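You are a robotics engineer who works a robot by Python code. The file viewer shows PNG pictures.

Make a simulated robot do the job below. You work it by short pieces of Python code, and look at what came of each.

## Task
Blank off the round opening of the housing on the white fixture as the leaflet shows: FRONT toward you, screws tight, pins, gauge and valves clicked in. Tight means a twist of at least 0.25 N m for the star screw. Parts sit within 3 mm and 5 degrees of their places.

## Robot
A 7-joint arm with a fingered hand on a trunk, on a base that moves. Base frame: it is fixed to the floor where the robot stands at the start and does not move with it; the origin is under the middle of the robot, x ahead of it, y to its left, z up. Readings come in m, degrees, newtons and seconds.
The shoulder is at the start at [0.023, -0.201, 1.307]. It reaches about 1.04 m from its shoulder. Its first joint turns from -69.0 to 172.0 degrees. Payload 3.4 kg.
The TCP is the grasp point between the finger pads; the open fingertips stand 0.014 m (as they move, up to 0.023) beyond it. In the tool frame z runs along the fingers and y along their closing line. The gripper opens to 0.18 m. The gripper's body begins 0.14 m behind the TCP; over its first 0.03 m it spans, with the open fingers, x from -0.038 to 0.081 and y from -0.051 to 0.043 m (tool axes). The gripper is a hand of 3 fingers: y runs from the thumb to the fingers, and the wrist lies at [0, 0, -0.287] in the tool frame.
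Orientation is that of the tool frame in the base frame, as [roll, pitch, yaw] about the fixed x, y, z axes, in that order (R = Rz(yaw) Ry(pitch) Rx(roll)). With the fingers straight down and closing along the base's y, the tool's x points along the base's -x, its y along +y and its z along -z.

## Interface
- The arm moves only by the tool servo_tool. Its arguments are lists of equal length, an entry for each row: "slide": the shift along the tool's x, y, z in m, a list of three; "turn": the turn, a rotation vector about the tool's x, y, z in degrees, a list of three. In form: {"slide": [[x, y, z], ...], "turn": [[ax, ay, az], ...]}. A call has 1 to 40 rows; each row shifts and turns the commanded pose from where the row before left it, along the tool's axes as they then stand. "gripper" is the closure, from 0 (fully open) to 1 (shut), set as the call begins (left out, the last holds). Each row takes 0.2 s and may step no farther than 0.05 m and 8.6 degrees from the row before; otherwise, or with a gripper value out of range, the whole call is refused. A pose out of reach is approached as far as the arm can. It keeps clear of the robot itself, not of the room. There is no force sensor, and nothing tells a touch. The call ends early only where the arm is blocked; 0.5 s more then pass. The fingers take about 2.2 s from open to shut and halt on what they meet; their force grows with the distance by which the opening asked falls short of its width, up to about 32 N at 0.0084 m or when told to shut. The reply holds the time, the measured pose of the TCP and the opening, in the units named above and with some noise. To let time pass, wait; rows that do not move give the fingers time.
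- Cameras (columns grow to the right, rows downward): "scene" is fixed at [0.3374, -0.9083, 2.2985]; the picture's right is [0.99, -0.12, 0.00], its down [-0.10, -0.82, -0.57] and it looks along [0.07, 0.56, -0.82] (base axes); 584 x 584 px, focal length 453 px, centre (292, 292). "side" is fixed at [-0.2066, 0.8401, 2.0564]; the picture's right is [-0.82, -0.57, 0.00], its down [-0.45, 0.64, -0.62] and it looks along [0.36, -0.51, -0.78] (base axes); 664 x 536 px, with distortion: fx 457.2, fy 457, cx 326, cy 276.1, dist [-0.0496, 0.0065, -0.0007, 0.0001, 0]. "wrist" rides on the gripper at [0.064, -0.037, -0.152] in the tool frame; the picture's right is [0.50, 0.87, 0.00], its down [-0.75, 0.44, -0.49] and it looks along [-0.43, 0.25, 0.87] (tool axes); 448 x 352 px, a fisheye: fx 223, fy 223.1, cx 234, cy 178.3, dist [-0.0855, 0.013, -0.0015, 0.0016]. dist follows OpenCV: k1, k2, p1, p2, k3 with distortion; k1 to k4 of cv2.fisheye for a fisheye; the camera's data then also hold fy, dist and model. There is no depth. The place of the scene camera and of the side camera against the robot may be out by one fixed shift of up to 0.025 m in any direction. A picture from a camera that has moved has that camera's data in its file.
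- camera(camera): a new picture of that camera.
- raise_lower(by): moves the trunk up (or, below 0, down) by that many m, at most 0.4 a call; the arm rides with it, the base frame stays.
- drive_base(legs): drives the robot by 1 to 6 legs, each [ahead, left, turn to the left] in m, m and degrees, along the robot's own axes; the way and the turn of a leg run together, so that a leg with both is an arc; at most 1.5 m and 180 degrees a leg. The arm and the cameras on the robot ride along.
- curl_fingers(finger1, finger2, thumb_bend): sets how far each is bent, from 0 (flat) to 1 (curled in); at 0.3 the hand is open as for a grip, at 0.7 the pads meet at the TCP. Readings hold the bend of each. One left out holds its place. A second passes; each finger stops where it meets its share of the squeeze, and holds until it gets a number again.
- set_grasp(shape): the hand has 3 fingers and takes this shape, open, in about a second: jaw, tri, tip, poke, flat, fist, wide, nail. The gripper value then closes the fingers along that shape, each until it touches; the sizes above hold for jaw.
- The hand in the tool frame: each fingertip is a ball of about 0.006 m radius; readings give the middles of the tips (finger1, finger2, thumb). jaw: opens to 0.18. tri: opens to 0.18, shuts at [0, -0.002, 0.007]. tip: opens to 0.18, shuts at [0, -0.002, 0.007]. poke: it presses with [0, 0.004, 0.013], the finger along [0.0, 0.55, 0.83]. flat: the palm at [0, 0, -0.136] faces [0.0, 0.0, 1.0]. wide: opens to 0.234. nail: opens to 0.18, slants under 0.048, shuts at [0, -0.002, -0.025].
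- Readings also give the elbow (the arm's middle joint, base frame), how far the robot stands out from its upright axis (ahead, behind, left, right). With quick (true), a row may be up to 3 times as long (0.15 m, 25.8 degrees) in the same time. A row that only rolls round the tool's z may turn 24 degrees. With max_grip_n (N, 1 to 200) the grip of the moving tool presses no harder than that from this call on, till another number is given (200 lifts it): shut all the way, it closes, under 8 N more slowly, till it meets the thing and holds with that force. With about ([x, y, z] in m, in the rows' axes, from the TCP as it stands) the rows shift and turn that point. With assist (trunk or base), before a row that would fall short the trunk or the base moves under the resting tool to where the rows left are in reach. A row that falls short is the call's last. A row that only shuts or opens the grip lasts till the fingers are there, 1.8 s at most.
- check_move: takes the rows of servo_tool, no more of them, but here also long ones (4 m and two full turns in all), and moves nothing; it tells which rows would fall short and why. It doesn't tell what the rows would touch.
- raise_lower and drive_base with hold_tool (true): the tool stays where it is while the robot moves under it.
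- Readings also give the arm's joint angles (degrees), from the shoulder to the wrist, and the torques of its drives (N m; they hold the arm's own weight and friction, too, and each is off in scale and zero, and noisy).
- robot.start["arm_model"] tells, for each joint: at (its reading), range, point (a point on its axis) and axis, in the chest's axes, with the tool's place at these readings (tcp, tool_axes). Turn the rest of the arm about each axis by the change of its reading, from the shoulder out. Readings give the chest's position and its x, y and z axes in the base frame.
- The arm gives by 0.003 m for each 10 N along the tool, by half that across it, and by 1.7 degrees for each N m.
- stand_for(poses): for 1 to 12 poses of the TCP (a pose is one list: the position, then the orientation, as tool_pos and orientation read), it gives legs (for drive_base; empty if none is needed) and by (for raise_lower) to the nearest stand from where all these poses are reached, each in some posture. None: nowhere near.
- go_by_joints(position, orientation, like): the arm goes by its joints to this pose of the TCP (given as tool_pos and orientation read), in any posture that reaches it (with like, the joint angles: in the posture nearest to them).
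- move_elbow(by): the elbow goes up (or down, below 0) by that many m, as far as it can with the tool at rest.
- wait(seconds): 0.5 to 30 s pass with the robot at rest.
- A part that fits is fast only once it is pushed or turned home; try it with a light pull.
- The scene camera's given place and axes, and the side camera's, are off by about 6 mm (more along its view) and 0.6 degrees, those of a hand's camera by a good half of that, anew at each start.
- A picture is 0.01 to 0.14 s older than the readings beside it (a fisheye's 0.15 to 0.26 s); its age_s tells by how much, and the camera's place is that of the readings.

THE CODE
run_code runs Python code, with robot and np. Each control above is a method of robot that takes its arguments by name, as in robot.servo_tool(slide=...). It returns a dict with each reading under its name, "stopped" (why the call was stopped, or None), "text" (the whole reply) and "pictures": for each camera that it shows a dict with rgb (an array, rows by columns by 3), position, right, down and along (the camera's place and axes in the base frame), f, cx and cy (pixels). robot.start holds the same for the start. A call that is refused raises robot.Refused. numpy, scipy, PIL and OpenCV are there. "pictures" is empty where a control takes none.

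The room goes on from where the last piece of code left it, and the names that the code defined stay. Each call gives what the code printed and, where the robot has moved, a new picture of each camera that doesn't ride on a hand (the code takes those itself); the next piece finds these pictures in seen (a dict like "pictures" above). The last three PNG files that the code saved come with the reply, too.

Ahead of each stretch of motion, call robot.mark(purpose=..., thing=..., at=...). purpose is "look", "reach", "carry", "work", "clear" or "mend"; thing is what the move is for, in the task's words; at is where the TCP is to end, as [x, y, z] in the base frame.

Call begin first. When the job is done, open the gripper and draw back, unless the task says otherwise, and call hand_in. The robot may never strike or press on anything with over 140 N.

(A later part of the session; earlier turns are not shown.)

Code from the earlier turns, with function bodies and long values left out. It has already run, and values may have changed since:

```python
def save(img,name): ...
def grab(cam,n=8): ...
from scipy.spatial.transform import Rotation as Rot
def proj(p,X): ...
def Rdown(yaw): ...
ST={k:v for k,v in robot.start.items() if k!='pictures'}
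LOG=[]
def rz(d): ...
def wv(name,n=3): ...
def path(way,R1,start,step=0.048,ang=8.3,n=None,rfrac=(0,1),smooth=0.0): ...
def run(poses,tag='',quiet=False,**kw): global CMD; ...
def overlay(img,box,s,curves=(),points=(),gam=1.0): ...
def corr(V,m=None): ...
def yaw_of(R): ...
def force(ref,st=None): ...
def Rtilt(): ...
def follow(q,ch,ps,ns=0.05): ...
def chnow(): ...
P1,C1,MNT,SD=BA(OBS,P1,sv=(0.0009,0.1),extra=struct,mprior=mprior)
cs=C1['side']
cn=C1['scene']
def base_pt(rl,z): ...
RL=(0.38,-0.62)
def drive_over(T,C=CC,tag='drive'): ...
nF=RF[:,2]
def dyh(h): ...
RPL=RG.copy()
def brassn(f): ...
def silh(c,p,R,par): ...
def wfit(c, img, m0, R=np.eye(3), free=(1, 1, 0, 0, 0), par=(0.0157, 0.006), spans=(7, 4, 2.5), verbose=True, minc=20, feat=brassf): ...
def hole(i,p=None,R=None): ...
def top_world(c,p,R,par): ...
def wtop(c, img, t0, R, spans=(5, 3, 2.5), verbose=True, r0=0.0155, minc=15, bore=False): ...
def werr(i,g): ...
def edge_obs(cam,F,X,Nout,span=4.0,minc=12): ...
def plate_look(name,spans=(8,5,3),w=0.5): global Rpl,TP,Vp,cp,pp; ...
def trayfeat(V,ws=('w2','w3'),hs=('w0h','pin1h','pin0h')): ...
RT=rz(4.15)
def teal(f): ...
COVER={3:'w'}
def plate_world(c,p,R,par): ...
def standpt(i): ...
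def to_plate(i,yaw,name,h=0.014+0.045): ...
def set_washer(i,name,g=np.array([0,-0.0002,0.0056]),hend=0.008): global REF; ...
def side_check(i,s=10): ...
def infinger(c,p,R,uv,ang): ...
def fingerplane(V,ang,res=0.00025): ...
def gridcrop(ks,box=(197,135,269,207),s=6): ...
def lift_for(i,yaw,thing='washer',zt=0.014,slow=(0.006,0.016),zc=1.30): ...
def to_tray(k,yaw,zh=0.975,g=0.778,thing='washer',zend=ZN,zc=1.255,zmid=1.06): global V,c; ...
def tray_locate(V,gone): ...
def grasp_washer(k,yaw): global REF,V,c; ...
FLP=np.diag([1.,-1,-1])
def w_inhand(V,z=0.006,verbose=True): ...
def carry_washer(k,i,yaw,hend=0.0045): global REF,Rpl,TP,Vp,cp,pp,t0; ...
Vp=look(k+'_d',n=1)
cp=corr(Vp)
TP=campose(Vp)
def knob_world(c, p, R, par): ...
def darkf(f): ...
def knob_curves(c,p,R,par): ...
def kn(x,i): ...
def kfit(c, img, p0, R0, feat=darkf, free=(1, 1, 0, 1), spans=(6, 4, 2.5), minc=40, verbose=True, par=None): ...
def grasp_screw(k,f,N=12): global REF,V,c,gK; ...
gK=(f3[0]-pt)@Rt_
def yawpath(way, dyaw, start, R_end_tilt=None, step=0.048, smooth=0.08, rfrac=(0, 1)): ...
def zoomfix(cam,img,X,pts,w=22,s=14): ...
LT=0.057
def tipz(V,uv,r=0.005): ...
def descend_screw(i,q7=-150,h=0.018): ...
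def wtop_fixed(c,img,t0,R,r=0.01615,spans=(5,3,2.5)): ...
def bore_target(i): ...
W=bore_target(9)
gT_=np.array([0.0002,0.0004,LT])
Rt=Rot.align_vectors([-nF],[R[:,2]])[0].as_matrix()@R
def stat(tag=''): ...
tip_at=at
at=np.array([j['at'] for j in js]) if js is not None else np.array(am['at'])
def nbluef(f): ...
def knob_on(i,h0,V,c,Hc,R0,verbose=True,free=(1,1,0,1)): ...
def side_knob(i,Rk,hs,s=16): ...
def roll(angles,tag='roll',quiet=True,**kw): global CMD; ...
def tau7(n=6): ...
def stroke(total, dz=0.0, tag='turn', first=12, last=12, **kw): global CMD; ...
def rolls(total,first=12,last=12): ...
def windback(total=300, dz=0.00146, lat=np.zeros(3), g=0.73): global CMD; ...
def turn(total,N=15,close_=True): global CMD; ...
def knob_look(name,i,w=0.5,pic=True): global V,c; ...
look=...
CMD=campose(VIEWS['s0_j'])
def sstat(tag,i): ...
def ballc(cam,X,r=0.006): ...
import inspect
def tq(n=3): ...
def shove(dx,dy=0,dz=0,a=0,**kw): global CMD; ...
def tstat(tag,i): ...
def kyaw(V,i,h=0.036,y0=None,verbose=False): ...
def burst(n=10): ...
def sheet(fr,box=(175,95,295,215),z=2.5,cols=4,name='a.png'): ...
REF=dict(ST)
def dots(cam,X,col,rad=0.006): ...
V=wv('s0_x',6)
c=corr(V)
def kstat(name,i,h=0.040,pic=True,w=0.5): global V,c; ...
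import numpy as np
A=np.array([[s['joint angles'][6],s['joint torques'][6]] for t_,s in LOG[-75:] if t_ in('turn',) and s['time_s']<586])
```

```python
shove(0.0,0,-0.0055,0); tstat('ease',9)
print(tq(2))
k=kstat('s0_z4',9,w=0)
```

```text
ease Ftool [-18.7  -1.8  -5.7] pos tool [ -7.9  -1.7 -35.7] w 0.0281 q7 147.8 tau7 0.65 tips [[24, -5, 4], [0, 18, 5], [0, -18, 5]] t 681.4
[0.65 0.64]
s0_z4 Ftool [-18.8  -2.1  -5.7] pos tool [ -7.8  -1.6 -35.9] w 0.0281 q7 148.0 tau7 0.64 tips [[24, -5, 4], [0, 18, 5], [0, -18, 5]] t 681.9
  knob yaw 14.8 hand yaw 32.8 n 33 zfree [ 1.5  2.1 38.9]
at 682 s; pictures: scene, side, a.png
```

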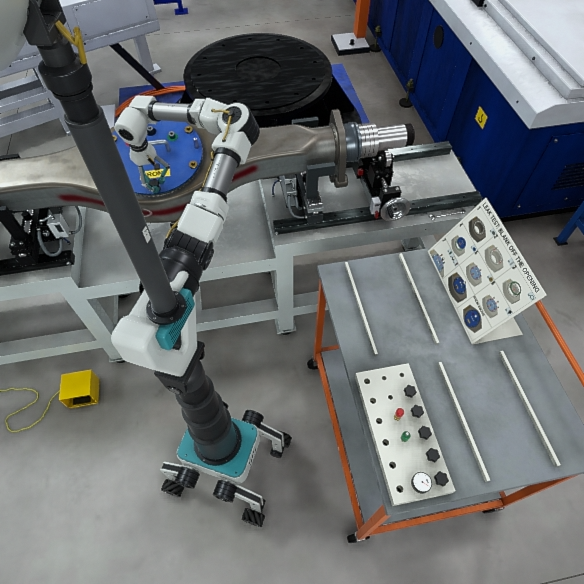

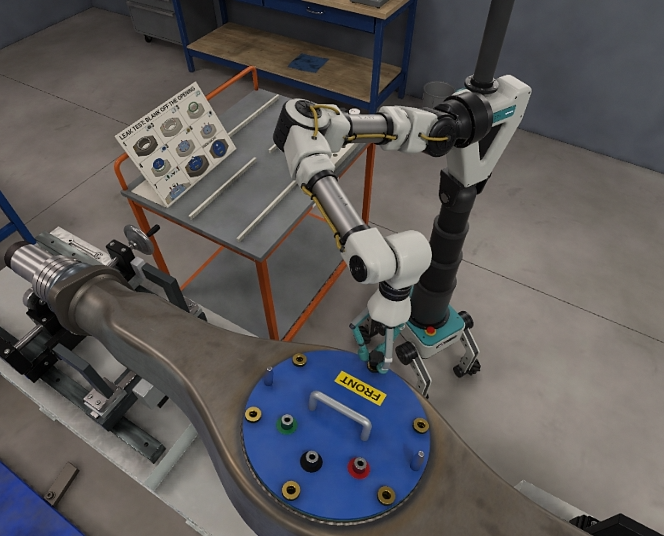

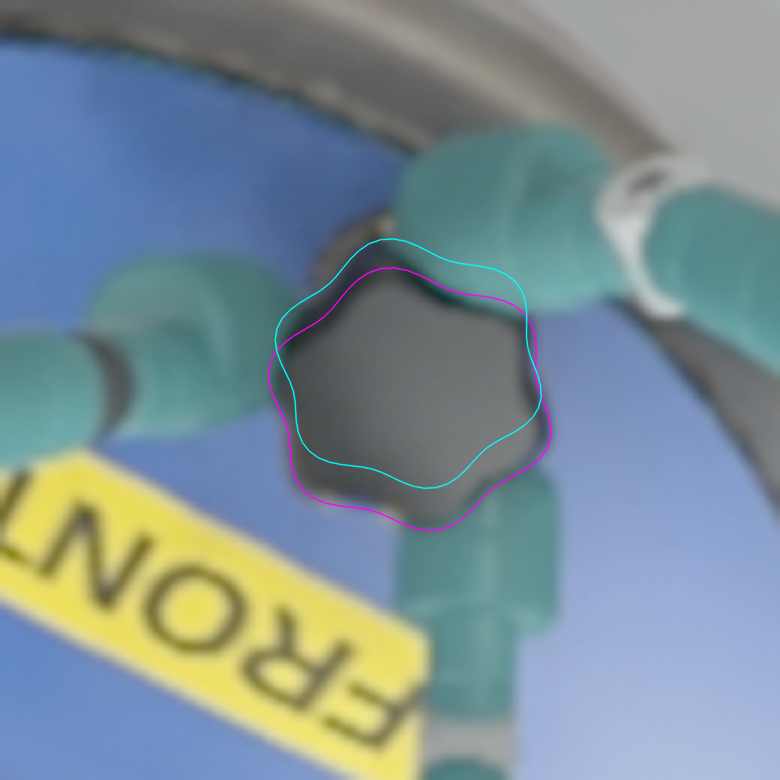

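```python
for tag,s in LOG:
    if 495<s['time_s']<537: print('%-10s t%6.1f'%(tag[:10],s['time_s']),np.round(s['tool_pos'],4),s['orientation'],s['joint angles'],s['robot x, y, heading'],s['grip_width'])
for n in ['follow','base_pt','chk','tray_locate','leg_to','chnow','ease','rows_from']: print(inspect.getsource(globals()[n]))
print({k_:np.round(v,4) for k_,v in P1.items()}); print(COVER, gK, gT_, LT)
print([ (i,np.round(hole(i),4)) for i in (1,3,5,7,9,11)])
```

```text
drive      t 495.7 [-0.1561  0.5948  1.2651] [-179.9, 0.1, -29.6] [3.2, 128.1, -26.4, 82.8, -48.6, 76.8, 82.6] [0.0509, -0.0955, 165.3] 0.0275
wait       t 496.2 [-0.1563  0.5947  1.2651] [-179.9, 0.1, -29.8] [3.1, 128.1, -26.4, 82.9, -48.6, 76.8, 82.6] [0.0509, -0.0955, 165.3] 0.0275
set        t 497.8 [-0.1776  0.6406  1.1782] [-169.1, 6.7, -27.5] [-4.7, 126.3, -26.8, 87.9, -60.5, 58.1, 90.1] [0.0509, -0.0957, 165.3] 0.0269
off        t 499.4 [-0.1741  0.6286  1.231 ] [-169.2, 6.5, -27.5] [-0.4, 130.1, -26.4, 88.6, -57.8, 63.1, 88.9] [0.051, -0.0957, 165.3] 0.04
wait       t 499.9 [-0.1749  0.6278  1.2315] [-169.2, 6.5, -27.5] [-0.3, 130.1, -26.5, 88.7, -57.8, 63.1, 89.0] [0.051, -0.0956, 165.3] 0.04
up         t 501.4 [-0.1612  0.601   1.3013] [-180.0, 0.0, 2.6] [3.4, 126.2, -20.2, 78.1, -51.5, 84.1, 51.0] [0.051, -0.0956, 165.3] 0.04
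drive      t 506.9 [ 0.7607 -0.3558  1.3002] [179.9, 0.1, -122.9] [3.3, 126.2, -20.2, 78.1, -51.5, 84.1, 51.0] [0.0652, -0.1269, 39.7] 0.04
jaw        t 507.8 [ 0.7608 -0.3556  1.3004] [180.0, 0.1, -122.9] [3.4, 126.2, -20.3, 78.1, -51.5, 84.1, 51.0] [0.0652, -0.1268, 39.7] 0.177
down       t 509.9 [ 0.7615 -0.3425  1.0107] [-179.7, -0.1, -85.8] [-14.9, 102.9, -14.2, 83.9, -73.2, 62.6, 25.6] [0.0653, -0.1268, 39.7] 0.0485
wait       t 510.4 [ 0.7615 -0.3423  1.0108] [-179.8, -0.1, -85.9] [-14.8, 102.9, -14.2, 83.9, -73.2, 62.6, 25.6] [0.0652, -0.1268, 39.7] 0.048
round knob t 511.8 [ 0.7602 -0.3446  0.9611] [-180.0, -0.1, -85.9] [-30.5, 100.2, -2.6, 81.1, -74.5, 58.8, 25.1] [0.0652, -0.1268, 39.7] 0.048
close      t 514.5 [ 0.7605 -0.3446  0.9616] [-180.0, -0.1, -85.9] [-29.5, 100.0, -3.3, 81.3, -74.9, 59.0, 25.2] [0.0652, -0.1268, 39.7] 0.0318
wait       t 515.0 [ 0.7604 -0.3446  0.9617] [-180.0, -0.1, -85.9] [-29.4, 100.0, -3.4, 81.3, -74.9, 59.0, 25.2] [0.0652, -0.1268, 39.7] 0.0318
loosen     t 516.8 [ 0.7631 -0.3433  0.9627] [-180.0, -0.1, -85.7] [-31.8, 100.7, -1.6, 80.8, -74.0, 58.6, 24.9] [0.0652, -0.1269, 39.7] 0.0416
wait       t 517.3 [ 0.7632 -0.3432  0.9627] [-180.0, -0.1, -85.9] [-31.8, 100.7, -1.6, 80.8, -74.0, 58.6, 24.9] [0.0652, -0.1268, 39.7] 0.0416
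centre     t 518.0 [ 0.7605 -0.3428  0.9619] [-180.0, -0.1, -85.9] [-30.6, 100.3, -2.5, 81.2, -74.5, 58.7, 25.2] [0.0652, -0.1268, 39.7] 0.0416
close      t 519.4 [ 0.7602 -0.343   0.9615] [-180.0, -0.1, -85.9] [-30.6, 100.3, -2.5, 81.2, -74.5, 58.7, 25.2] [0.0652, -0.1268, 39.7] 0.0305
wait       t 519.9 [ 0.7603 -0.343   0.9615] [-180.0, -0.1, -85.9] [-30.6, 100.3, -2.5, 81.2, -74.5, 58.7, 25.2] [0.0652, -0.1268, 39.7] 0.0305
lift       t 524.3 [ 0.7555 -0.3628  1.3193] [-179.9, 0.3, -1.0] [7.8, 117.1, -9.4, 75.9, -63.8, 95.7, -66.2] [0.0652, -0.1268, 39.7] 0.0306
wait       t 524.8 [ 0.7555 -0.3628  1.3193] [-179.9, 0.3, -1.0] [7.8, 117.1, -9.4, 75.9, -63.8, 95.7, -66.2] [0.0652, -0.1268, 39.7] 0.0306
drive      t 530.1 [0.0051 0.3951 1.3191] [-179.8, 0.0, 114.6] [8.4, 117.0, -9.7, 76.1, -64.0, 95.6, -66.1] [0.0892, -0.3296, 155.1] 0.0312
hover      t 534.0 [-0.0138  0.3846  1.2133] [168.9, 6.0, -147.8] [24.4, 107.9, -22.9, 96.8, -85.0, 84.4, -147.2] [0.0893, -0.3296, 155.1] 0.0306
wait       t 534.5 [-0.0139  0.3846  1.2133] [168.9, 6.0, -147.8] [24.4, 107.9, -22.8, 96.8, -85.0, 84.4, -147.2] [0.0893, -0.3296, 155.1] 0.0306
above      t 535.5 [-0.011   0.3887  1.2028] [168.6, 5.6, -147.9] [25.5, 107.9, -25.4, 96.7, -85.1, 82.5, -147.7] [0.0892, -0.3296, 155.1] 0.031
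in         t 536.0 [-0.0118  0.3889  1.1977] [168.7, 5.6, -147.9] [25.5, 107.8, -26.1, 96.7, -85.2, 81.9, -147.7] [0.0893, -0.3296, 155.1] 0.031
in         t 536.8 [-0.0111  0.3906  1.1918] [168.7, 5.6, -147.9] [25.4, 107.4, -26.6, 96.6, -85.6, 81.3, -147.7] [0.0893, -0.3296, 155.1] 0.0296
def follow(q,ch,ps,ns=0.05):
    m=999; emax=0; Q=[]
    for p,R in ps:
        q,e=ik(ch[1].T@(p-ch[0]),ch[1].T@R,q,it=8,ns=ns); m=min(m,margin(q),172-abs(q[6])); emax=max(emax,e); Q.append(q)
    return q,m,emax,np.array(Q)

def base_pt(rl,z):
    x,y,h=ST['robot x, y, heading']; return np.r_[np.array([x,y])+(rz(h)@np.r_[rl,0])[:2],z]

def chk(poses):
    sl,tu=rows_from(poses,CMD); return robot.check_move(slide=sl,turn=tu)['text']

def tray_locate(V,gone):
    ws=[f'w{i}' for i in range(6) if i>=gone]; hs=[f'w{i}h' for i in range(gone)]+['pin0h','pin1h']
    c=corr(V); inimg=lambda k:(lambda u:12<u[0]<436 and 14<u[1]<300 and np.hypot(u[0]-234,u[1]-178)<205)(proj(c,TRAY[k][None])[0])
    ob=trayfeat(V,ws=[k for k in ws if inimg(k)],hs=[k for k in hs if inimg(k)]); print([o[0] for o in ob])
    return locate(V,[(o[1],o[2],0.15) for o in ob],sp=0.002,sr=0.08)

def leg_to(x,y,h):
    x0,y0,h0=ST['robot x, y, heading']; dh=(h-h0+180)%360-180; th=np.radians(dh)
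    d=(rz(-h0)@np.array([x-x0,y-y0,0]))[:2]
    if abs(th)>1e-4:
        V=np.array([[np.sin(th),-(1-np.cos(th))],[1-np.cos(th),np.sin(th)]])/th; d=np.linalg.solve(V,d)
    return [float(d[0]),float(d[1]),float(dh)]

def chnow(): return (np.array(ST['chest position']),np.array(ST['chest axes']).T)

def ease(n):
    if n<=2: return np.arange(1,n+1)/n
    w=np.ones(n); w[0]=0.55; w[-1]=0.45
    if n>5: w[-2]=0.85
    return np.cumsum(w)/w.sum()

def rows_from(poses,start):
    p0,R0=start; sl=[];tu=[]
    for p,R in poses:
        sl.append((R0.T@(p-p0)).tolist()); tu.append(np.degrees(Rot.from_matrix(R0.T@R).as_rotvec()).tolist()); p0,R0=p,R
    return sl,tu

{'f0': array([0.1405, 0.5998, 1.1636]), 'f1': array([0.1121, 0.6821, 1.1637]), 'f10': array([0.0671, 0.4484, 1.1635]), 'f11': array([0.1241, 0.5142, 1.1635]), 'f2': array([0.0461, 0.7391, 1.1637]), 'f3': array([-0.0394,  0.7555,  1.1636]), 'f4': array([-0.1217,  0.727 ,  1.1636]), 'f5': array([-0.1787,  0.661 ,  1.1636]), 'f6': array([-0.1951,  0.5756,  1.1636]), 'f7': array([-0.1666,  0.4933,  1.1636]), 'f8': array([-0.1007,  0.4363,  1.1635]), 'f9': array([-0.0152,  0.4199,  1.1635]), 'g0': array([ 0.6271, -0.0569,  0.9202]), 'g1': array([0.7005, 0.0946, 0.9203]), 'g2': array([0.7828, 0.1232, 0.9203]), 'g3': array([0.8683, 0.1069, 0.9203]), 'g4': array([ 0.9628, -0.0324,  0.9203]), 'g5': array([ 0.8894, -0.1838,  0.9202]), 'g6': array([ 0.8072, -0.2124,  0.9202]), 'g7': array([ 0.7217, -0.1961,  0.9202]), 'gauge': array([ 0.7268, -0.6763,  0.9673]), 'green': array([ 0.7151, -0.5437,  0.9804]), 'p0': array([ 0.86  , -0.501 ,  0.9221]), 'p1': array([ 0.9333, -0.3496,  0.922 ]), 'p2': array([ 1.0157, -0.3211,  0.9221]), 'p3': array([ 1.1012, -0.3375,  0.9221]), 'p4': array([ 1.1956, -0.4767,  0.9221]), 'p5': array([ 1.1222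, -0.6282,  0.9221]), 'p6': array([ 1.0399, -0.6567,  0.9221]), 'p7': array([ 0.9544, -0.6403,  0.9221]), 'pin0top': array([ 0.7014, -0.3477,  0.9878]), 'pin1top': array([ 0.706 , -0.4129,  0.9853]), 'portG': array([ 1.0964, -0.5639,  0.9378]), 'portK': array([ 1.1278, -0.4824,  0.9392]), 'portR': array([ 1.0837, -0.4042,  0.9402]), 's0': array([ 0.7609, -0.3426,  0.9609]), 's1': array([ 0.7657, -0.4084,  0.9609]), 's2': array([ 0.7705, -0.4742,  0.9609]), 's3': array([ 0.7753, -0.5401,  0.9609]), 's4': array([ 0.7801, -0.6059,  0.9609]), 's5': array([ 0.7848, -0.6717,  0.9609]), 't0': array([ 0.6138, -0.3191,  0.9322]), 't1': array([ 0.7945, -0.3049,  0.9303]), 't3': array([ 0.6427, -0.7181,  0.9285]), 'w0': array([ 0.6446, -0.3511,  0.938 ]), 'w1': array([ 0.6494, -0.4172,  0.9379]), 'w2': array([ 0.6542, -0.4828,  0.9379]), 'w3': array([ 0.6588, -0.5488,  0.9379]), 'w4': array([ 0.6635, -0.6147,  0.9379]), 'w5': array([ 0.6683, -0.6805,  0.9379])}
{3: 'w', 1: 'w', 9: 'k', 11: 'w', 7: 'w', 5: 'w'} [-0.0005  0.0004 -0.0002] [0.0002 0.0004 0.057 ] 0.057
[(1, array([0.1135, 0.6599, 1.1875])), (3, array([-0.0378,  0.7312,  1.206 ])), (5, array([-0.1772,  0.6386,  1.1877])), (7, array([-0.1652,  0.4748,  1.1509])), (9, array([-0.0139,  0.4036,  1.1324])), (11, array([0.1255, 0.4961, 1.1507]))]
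at 682 s; pictures: none, as the robot has not moved
```

```python
def leave_plate(dyaw=55,zc=1.30,g=0.73,thing='star screw',back=0):
    p,R=CMD; top=base_pt(RL,zc); robot.mark(purpose='clear',thing=thing,at=list(map(float,top)))
    R1=R@rz(-back)
    ps=[(p,R),(p+nF*0.006,R),(p+nF*0.030,R1)]
    ps+=yawpath([p+nF*0.07,top],dyaw-back,ps[-1],None,smooth=0.04)
    return run(ps,'off',quiet=True,gripper=g,max_grip_n=200)
print(yaw_of(CMD[1]),base_pt(RL,1.30))
leave_plate(dyaw=60,back=8); print(ST['tool_pos'],ST['orientation'],ST['joint angles'],ST['grip_width'])
k=kstat('s0_left',9,h=0.0395)
Sx=grab('side',10); Nx=grab('scene',10)
u=proj(cs,(hole(9)+nF*0.02)[None])[0].astype(int)
save(overlay(Sx['rgb'],(u[0]-22,u[1]-22,u[0]+22,u[1]+22),16,[],gam=0.6),'b.png')
u=proj(c,(hole(9)+nF*0.02)[None])[0].astype(int)
save(overlay(V['rgb'],(u[0]-30,u[1]-30,u[0]+30,u[1]+30),12,k[3][2] if k else [],gam=0.6),'a.png')
```

```text
-83.52570013241757 [0.0056 0.3928 1.3   ]
[0.0049, 0.3925, 1.2972] [179.9, 0.0, -23.4] [10.4, 111.9, -7.7, 77.9, -69.7, 97.4, 74.5] 0.0496
s0_left Ftool [-0.4 -0.1  2. ] pos tool [  21.6    2.7 -164.8] w 0.0496 q7 74.5 tau7 0.24 tips [[27, 14, 7], [-25, 16, 6], [-1, -31, 8]] t 685.7
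  knob yaw 17.8 hand yaw 32.4 n 47 zfree [ 0.6  0.2 35.4]
at 686 s; pictures: scene, side, b.png, a.png
```

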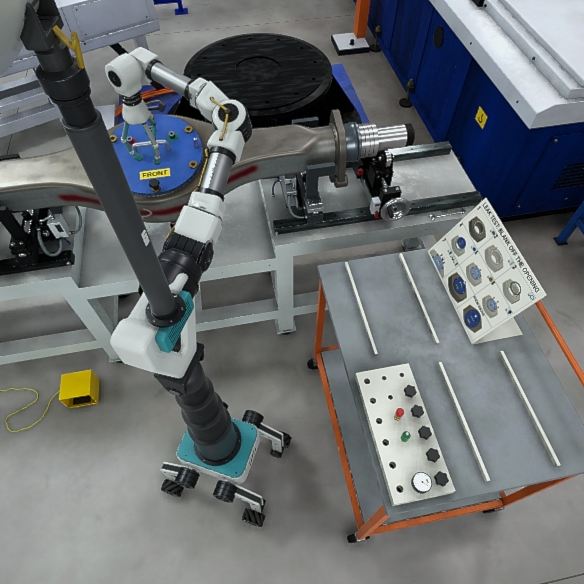

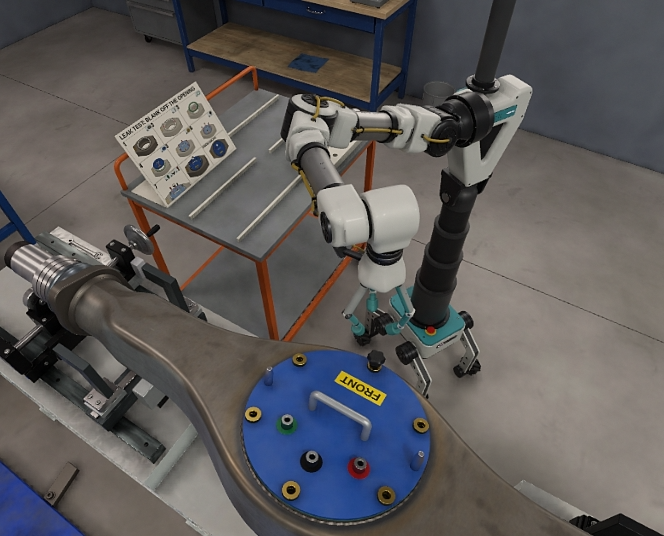

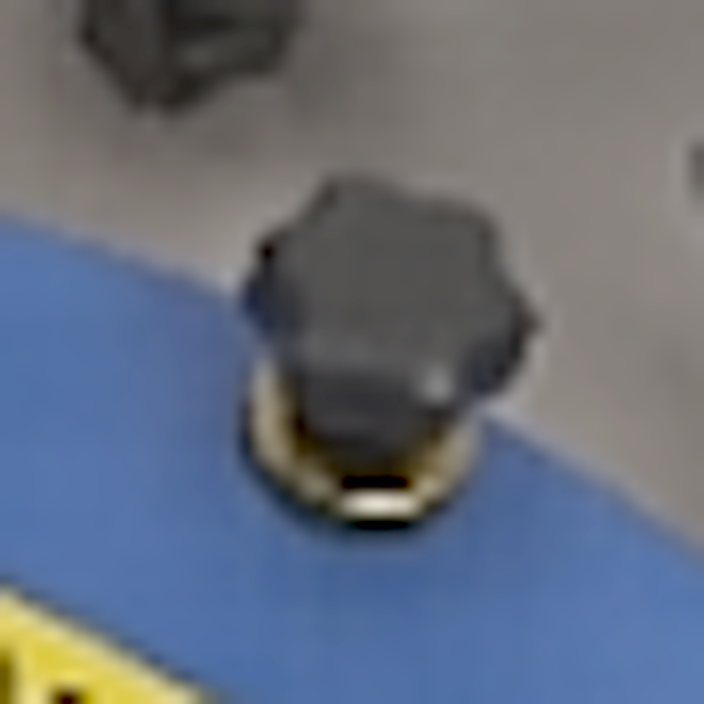

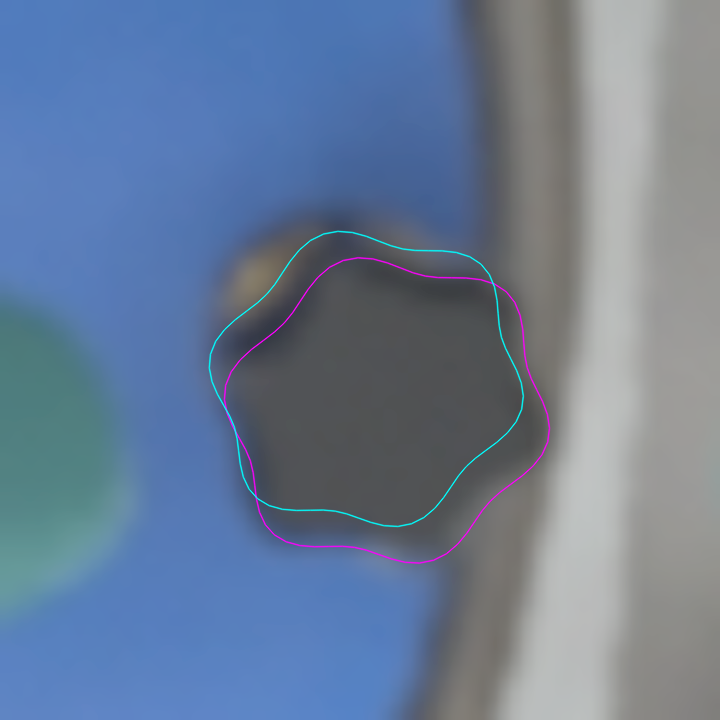

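```python
def to_screw(k,zh=1.005):
    global V,c,fs
    T=P1[k]; robot.mark(purpose='reach',thing='star screw',at=[float(T[0]),float(T[1]),0.961])
    drive_over(T)
    dy=(274.15-yaw_of(CMD[1])+180)%360-180
    ps=yawpath([[T[0],T[1],1.08],[T[0],T[1],zh]],dy,CMD,None,smooth=0.05,rfrac=(0,0.9))
    q=follow(np.array(ST['joint angles']),chnow(),ps); print('dy',round(dy,1),'q',q[0].round(0),'margin',round(q[1],1))
    run(ps,'down',quiet=True)
    V=look(k+'_a'); c=corr(V)
    fs=kfit(c,V['f32'],T,RT,spans=(8,6,4,2.5)); print('hand',CMD[0].round(4),ST['joint angles'],'elbow',ST['elbow'])
    save(overlay(V['rgb'],(130,30,340,240),4,fs[2],gam=0.7),'a.png')
to_screw('s1')
```

```text
[drive] t=691.2 stop=None pos=[0.7618, -0.4149, 1.2975] ori=[180.0, 0.0, -142.9] w=0.0496 base=[0.0927, -0.1352, 36.1]
    q=[10.4, 112.0, -7.7, 78.1, -69.7, 97.3, 74.6] tau=[6.71, 18.9, 6.9, -2.3, 0.43, 0.12, 0.17] chestz=1.3881
    tips=[[0.0271, 0.0144, 0.0072], [-0.0253, 0.0155, 0.0065], [-0.0006, -0.0311, 0.0075]] bend=[0.59, 0.59, 0.59]
dy 57.0 q [  8.  94. -28.  82. -82.  71.  21.] margin 20.6
knob [ 0.7662 -0.4083  0.9609] d [ 0.53  0.08 -0.  ] yaw -0.3 n 72 med px 0.29
hand [ 0.7686 -0.4087  1.0016] [15.4, 93.6, -33.8, 82.9, -84.6, 72.1, 22.4] elbow [0.4744, -0.5861, 1.404]
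at 694 s; pictures: scene, side, a.png
```

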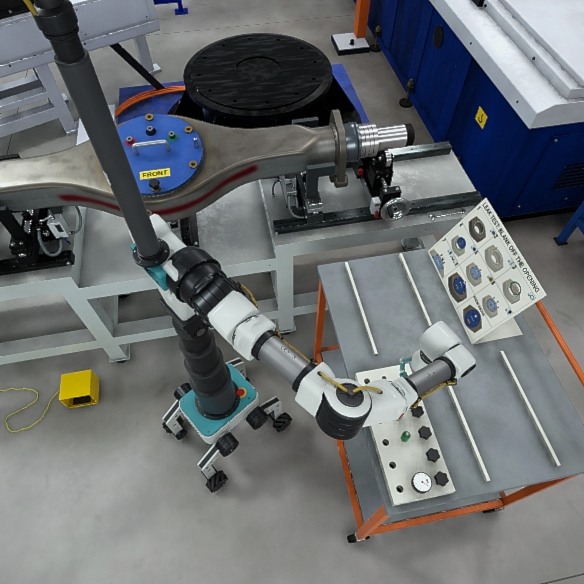

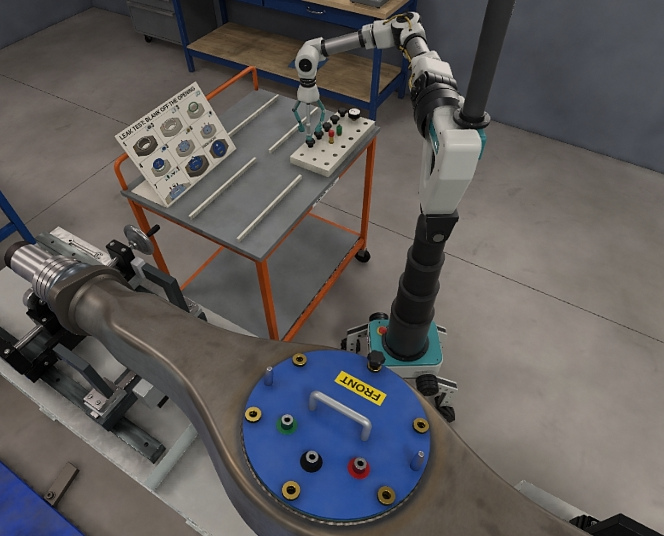

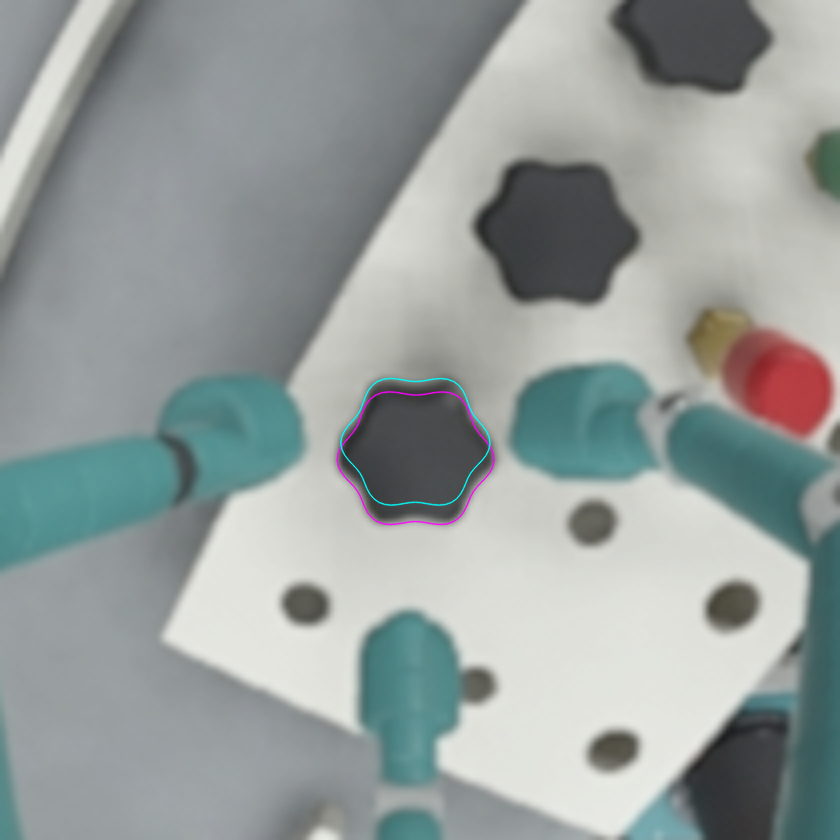

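```python
def take_screw(k,N=12):
    global REF,V,c,gK,fs,CMD
    R=Rdown(yaw_of(CMD[1])); y0=np.degrees(np.arctan2(fs[1][1,0],fs[1][0,0])); y=yaw_of(R); y=y+((y0-(y+90)+30)%60-30); R=Rdown(y)
    tgt=np.r_[fs[0][:2],0.961]
    run(path([tgt+[0,0,0.022],tgt],R,CMD,step=0.022),'round knob',quiet=True); REF=dict(ST)
    V=look(k+'_b'); c=corr(V); fs=kfit(c,V['f32'],fs[0],fs[1]); p,R=CMD
    d=fs[0]-p; print('offset',(d*1000).round(1)); d[2]=np.clip(d[2],-0.002,0.002)*0.5
    if np.linalg.norm(d)<0.0006: d*=0
    run([(p+d,R)]*4,'close',quiet=True,gripper=1.0,max_grip_n=N); print(ST['grip_width'],np.hypot(*np.array(ST['fingertips'])[:,:2].T).round(4),force(REF))
    V=look(k+'_c'); c=corr(V); print(ST['grip_width'],ST['fingertips'],force(REF))
    f2=kfit(c,V['f32'],fs[0],fs[1]); p,R=CMD; gK=(f2[0]-p)@R; print('knob top in hand',(gK*1000).round(1))
    save(overlay(V['rgb'],(170,90,300,220),6,f2[2],gam=0.7),'a.png')
take_screw('s1')
```

```text
knob [ 0.7652 -0.4092  0.9609] d [-1.05 -0.84 -0.  ] yaw 0.1 n 72 med px 0.3
offset [ 0.7  1.  -0.5]
0.0337 [0.0215 0.0211 0.0221] [ 0.24  0.25 -0.36 -0.   -0.03  0.  ]
0.0338 [[0.019, 0.01, 0.0073], [-0.0182, 0.0107, 0.0065], [0.0008, -0.0206, 0.0048]] [ 0.44  0.15 -1.11  0.   -0.01 -0.06]
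knob [ 0.7669 -0.4094  0.9609] d [ 1.63 -0.34 -0.  ] yaw 0.8 n 38 med px 0.25
knob top in hand [ 0.6 -0.   0.4]
at 697 s; pictures: scene, side, a.png
```

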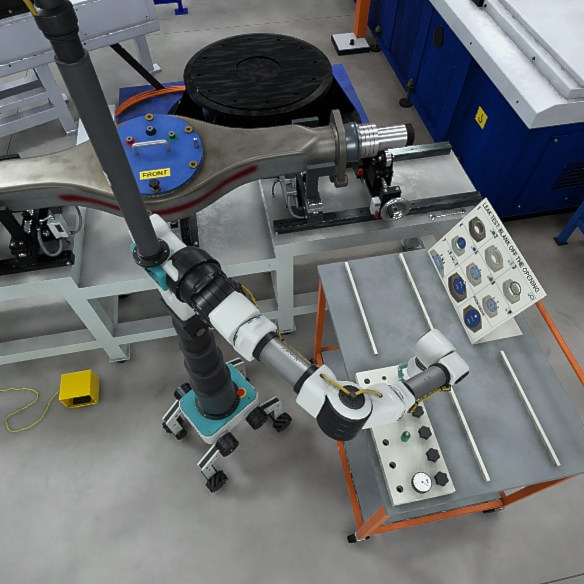

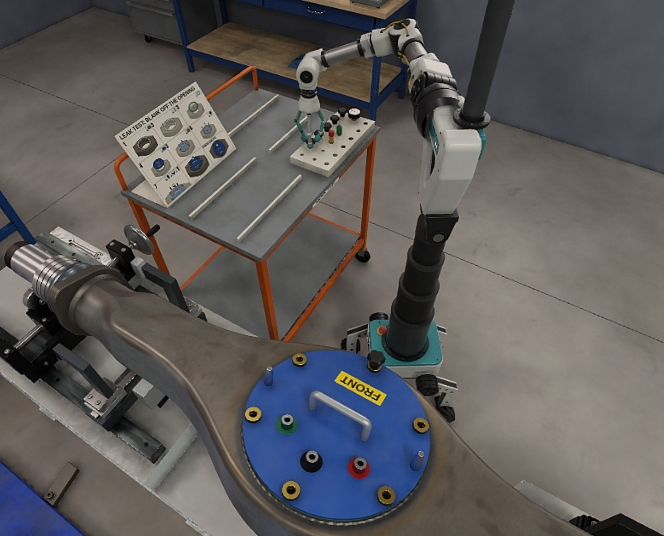

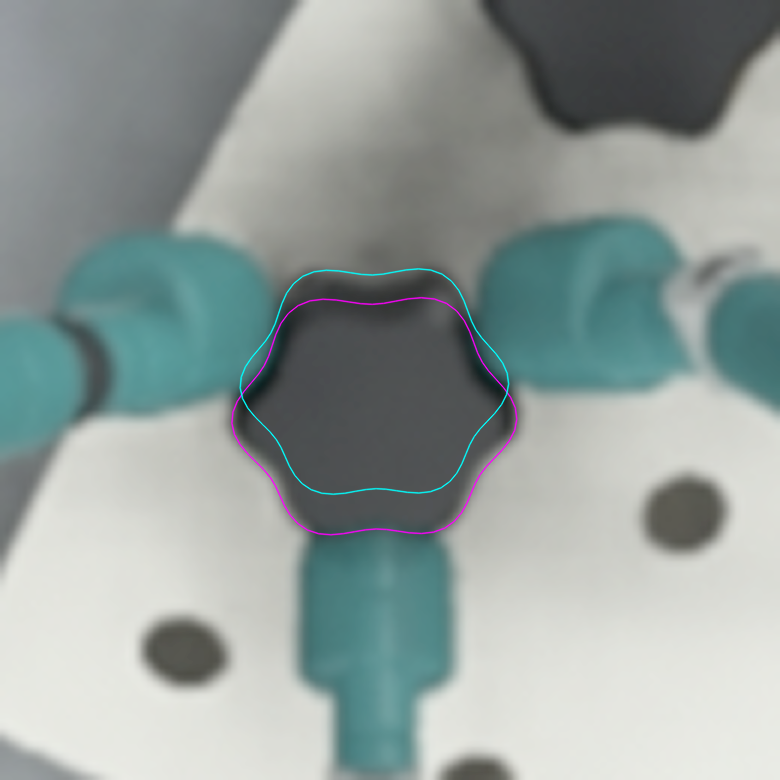

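```python
def lift_screw(i,zc=1.32,dy=100):
    robot.mark(purpose='carry',thing='star screw',at=list(map(float,hole(i)+nF*0.05)))
    p,R=CMD; ps=[(p+[0,0,d],R) for d in (0.008,0.021,0.037)]
    ps+=yawpath([p+[0,0,0.14],base_pt(RL,zc)],dy,ps[-1],None,step=0.0499,smooth=0.08,rfrac=(0.04,1))
    run(ps,'lift',quiet=True); print(len(ps),ST['tool_pos'],ST['joint angles'],ST['grip_width'],np.hypot(*np.array(ST['fingertips'])[:,:2].T).round(4),ST['elbow'])
def in_hand(name,w=0.5):
    global V,c,gK
    V=look(name,w=w) ; c=corr(V); p,R=CMD
    f=kfit(c,V['f32'],p,R@FLP@rz(30),minc=22,verbose=False); gK=(f[0]-p)@R; print('knob in hand',(gK*1000).round(1)); return f
lift_screw(3,1.33)
f=in_hand('s1_d')
Sx=grab('side',8); Nx=grab('scene',8); p,R=CMD
out=[]
for cam,im in ((cs,Sx),(cn,Nx)):
    u=proj(cam,(p+R[:,2]*0.02)[None])[0].astype(int)
    out.append(overlay(im['rgb'],(u[0]-25,u[1]-25,u[0]+25,u[1]+25),12,[(proj(cam,np.array([p,p+R[:,2]*LT])),(255,0,0))],gam=0.7))
print(type(out[0]))
save(out[0],'b.png'); save(out[1],'c.png')
save(overlay(V['rgb'],(170,90,300,220),6,f[2],gam=0.7),'a.png')
```

```text
17 [0.7632, -0.4149, 1.3309] [7.2, 110.9, 1.7, 74.5, -72.0, 103.8, -82.3] 0.0332 [0.0217 0.0201 0.0206] [0.4517, -0.5689, 1.5299]
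knob in hand [ 0.4 -0.2  0. ]
<class 'numpy.ndarray'>
at 703 s; pictures: scene, side, b.png, c.png, a.png
```

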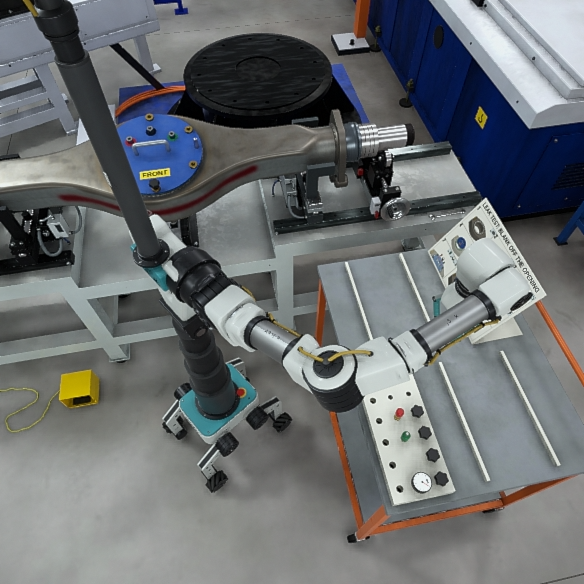

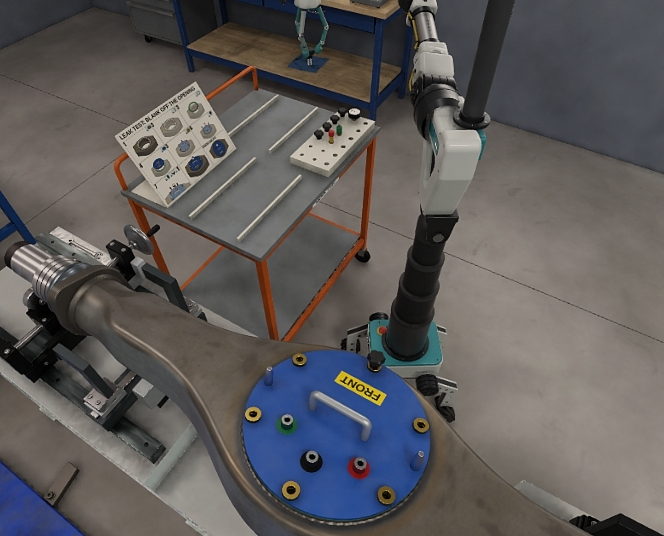

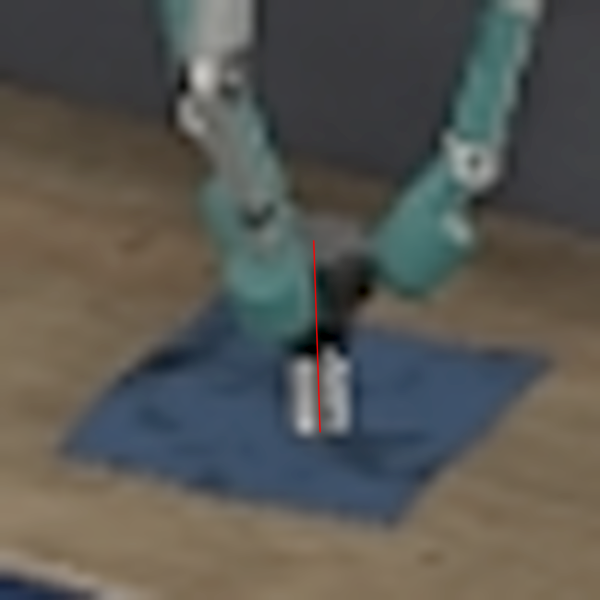

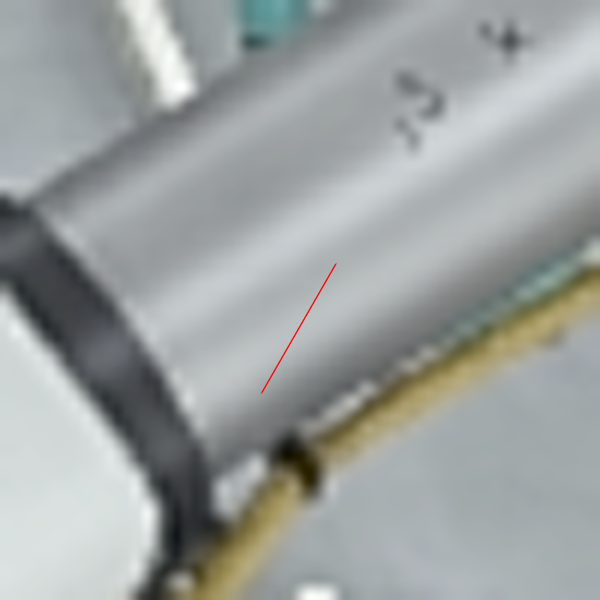

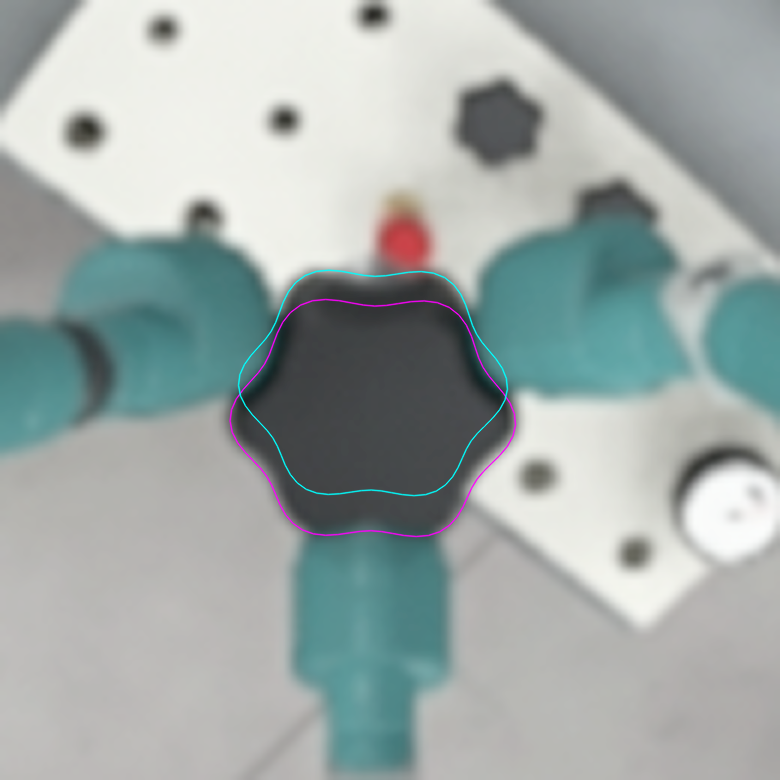

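```python
def hover_screw(i,name,q7=-162):
    global W,Rt,gT_,REF,gK
    drive_over(standpt(i))
    ps=descend_screw(i,q7=q7); q=follow(np.array(ST['joint angles']),chnow(),ps); print(len(ps),'q',q[0].round(0),'margin',round(q[1],1))
    run(ps,'hover',quiet=True); print(ST['joint angles'],ST['elbow'])
    plate_look(name); REF=dict(ST)
    W=bore_target(i); p,R=TP
    Rt=Rtilt()@Rdown(yaw_of(Rtilt().T@R))
    f=kfit(cp,Vp['f32'],p,R@FLP@rz(30),minc=22,verbose=False); gK=(f[0]-p)@R; print('knob in hand',(gK*1000).round(1))
    gT_=np.array([gK[0]*0.5,gK[1]*0.5,LT])
    print('W-hole',((W-hole(i))@RPL*1000).round(1),'tip now',((p+R@gT_-W)@RPL*1000).round(1),'tilt err',np.degrees(Rot.from_matrix(R.T@Rt).as_rotvec()).round(2))
    a=np.linspace(0,2*np.pi,40); ring=lambda C,r:proj(cp,C+r*(np.outer(np.cos(a),RPL[:,0])+np.outer(np.sin(a),RPL[:,1])))
    save(overlay(Vp['rgb'],(170,70,300,200),7,[(ring(W,0.01615),(255,0,0)),(ring(W,0.0068),(255,0,0)),(ring(p+R@gT_,0.006),(0,255,0))],gam=0.7),'a.png')
hover_screw(3,'s1_e')
```

```text
[drive] t=708.1 stop=None pos=[-0.0425, 0.6819, 1.3312] ori=[-179.5, -0.1, 134.0] w=0.0325 base=[0.05, -0.0364, 156.2]
    q=[7.8, 110.7, 1.5, 74.7, -72.2, 103.9, -82.3] tau=[7.02, 19.44, 7.32, -1.62, 0.59, -0.05, 0.2] chestz=1.3867
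    tips=[[0.0184, 0.0115, 0.0052], [-0.0177, 0.0096, 0.0069], [0.0008, -0.0206, 0.0048]] bend=[0.64, 0.64, 0.63]
11 q [  17.  117.  -20.   85.  -74.   83. -162.] margin 10.0
[25.1, 106.2, -12.6, 86.1, -86.6, 96.2, -158.6] [0.2803, 0.4872, 1.493]
fit [-0.0253  0.5667  1.1712] [  0.24 -12.65  94.1 ] par [0.187  0.0082 0.004 ] n [69] med px 0.44 sd [0.33 0.27 0.34] [0.1  0.18 0.09] [0. 0. 0.]
d plate [ 0.5 -0.7  2. ] [ 0.17 -0.02 -0.08]
washer d [-0.21  0.16] n 27
dz fit 2.2
knob in hand [ 0.9 -0.1 -0. ]
W-hole [-0.4 -0.6  9.7] tip now [ 0.5  1.2 16. ] tilt err [0.2  0.17 0.  ]
at 712 s; pictures: scene, side, a.png
```

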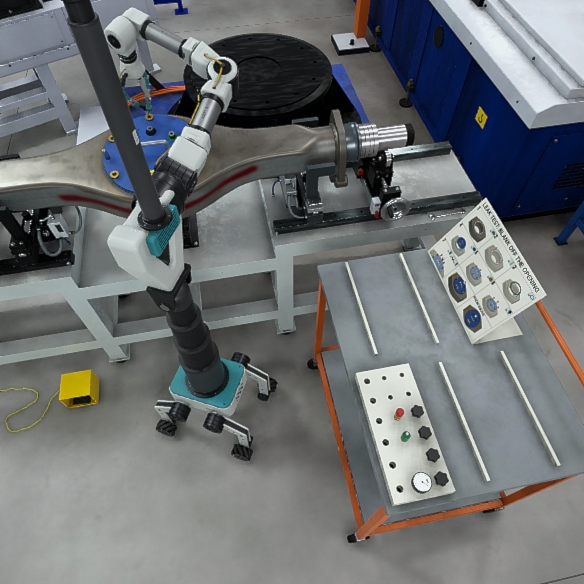

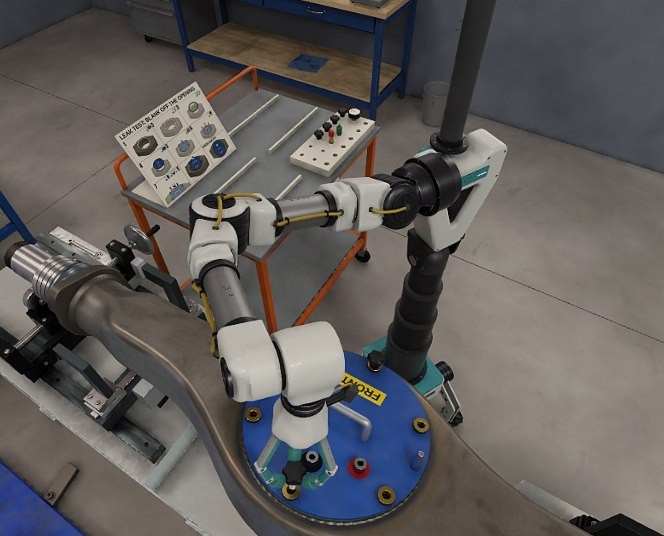

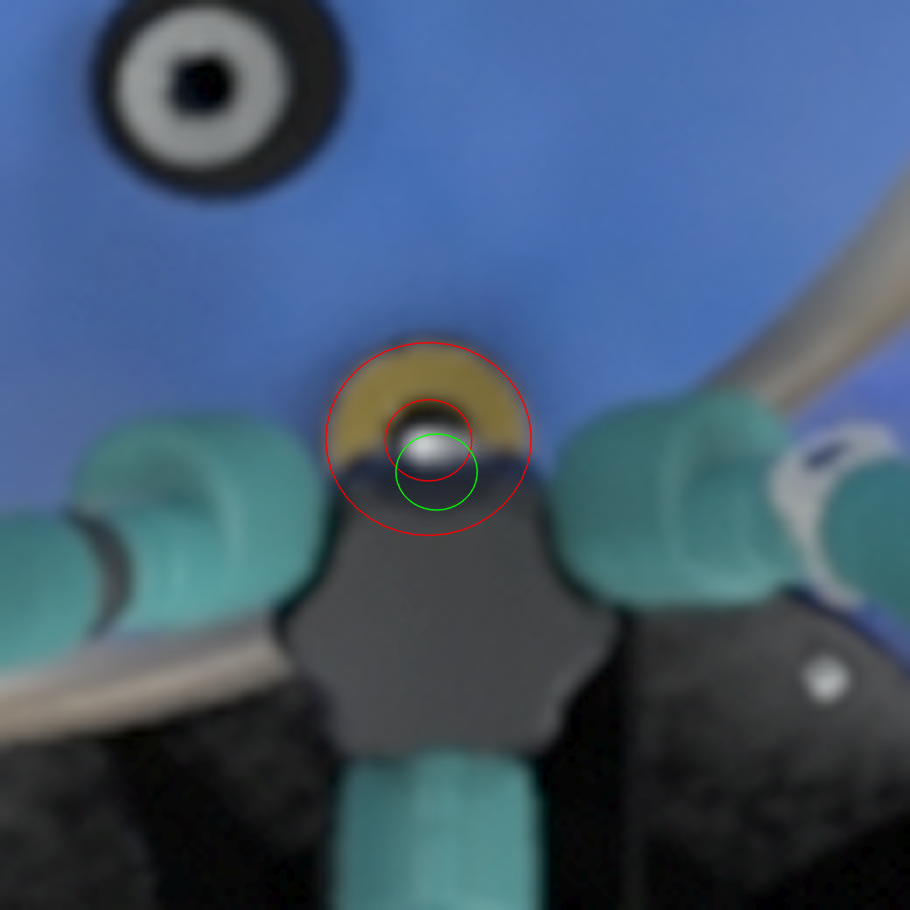

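```python
gT_=gT_+np.array([0.5,0.87,0])*(-0.0008)+np.array([0.866,-0.5,0])*0.0006
run([at(0.009),at(0.003),at(-0.002)],'in',quiet=True); f=stat('in'); sstat('in',3)
if f[2]<3:
    run([at(-0.007)],'in',quiet=True); f=stat('in'); sstat('in',3)
V=wv('s1_f',2); c=corr(V)
save(overlay(V['rgb'],(170,80,300,210),6,[],gam=0.7),'a.png')
```

```text
Traceback (most recent call last):
  File "code255", line 2, in <module>
    run([at(0.009),at(0.003),at(-0.002)],'in',quiet=True); f=stat('in'); sstat('in',3)
         ~~^^^^^^^
TypeError: 'numpy.ndarray' object is not callable
at 712 s; pictures: none, as the robot has not moved
```

```python
print(gT_)
run([tip_at(0.009),tip_at(0.003),tip_at(-0.002)],'in',quiet=True); f=stat('in'); sstat('in',3)
if f[2]<3:
    run([tip_at(-0.007)],'in',quiet=True); f=stat('in'); sstat('in',3)
V=wv('s1_f',2); c=corr(V)
save(overlay(V['rgb'],(170,80,300,210),6,[],gam=0.7),'a.png')
```

```text
[ 0.0006 -0.001   0.057 ]
in F [ 0.1 -0.4  0.2] M [-0.02  0.   -0.05] tip meas [-0.2  0.2 -1.8] cmd -2.0 w 0.033 q7 -158.7 tau7 0.14
in F [ 0.1 -0.4  0.2] pos [ 0.6 -0.4 64.9] w 0.033 q7 -158.7 tau7 0.14 lag -0.04 r [21.8 19.7 20.6] ang [ 26. 150. -88.] z [5.4 7.2 4.8] t 713.1
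in F [ 0.  -0.5  0.9] M [0.03 0.02 0.08] tip meas [-0.4  0.6 -7. ] cmd -7.0 w 0.0306 q7 -158.7 tau7 0.27
in F [ 0.  -0.5  0.9] pos [ 0.4  0.  59.6] w 0.0306 q7 -158.7 tau7 0.27 lag -0.04 r [18.8 17.6 19.1] ang [ 28. 147. -90.] z [5.9 5.9 5.7] t 713.8
at 714 s; pictures: scene, side, a.png
```

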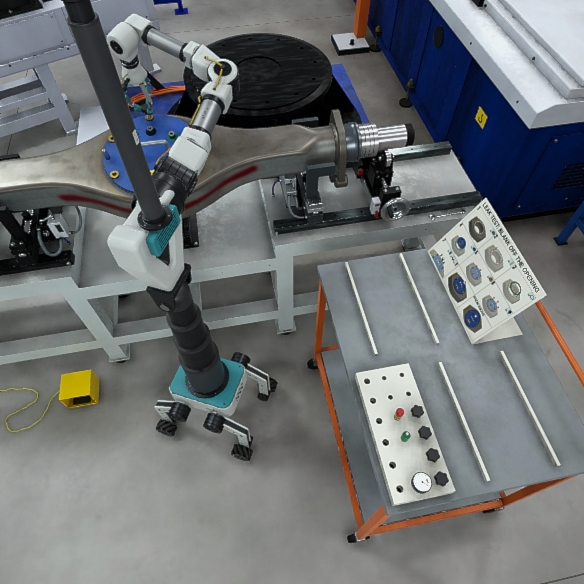

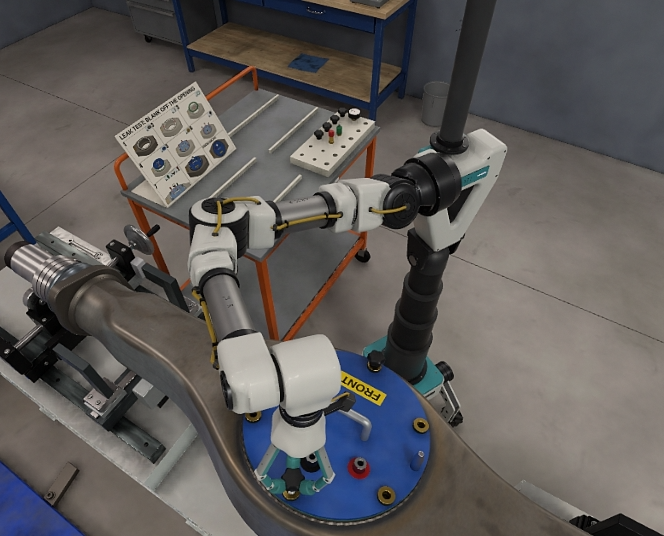

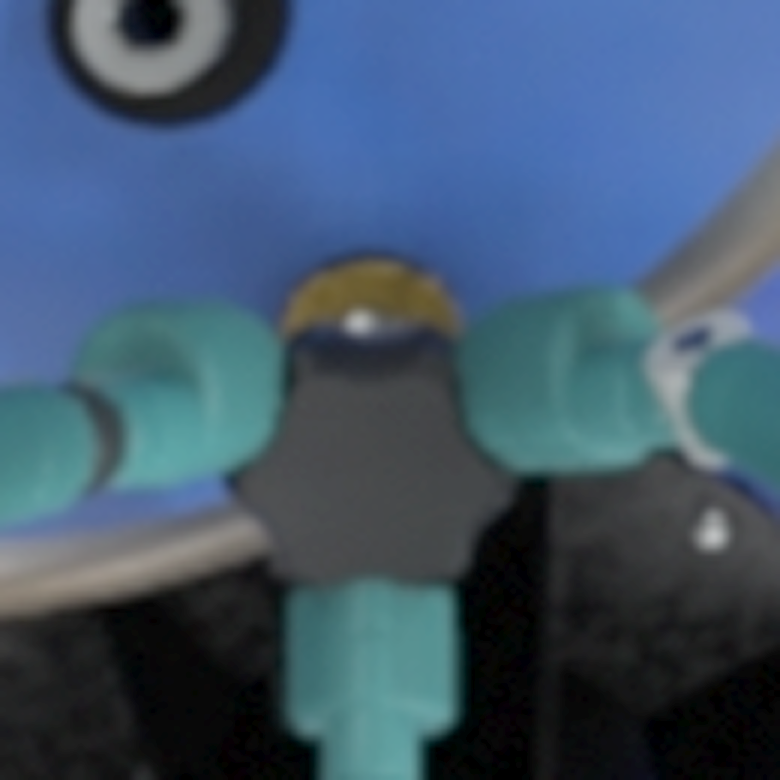

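```python
def hand_at(h,R=None): return (W+nF*h,CMD[1] if R is None else R)
robot.mark(purpose='work',thing='star screw',at=list(map(float,W+nF*0.026)))
COVER[3]='k'
run([CMD,hand_at(0.044),hand_at(0.037)],'follow',quiet=True,gripper=0.73,max_grip_n=200)
k=kstat('s1_g',3,h=0.048)
```

```text
s1_g Ftool [-0.2  0.1 -0.7] pos tool [ -0.8  -0.4 -46.9] w 0.0485 q7 -158.5 tau7 0.2 tips [[27, 15, 7], [-26, 15, 8], [0, -29, 7]] t 716.4
  knob yaw 35.5 hand yaw 30.9 n 29 zfree [ 0.6 -0.1 49.1]
at 716 s; pictures: scene, side, a.png
```

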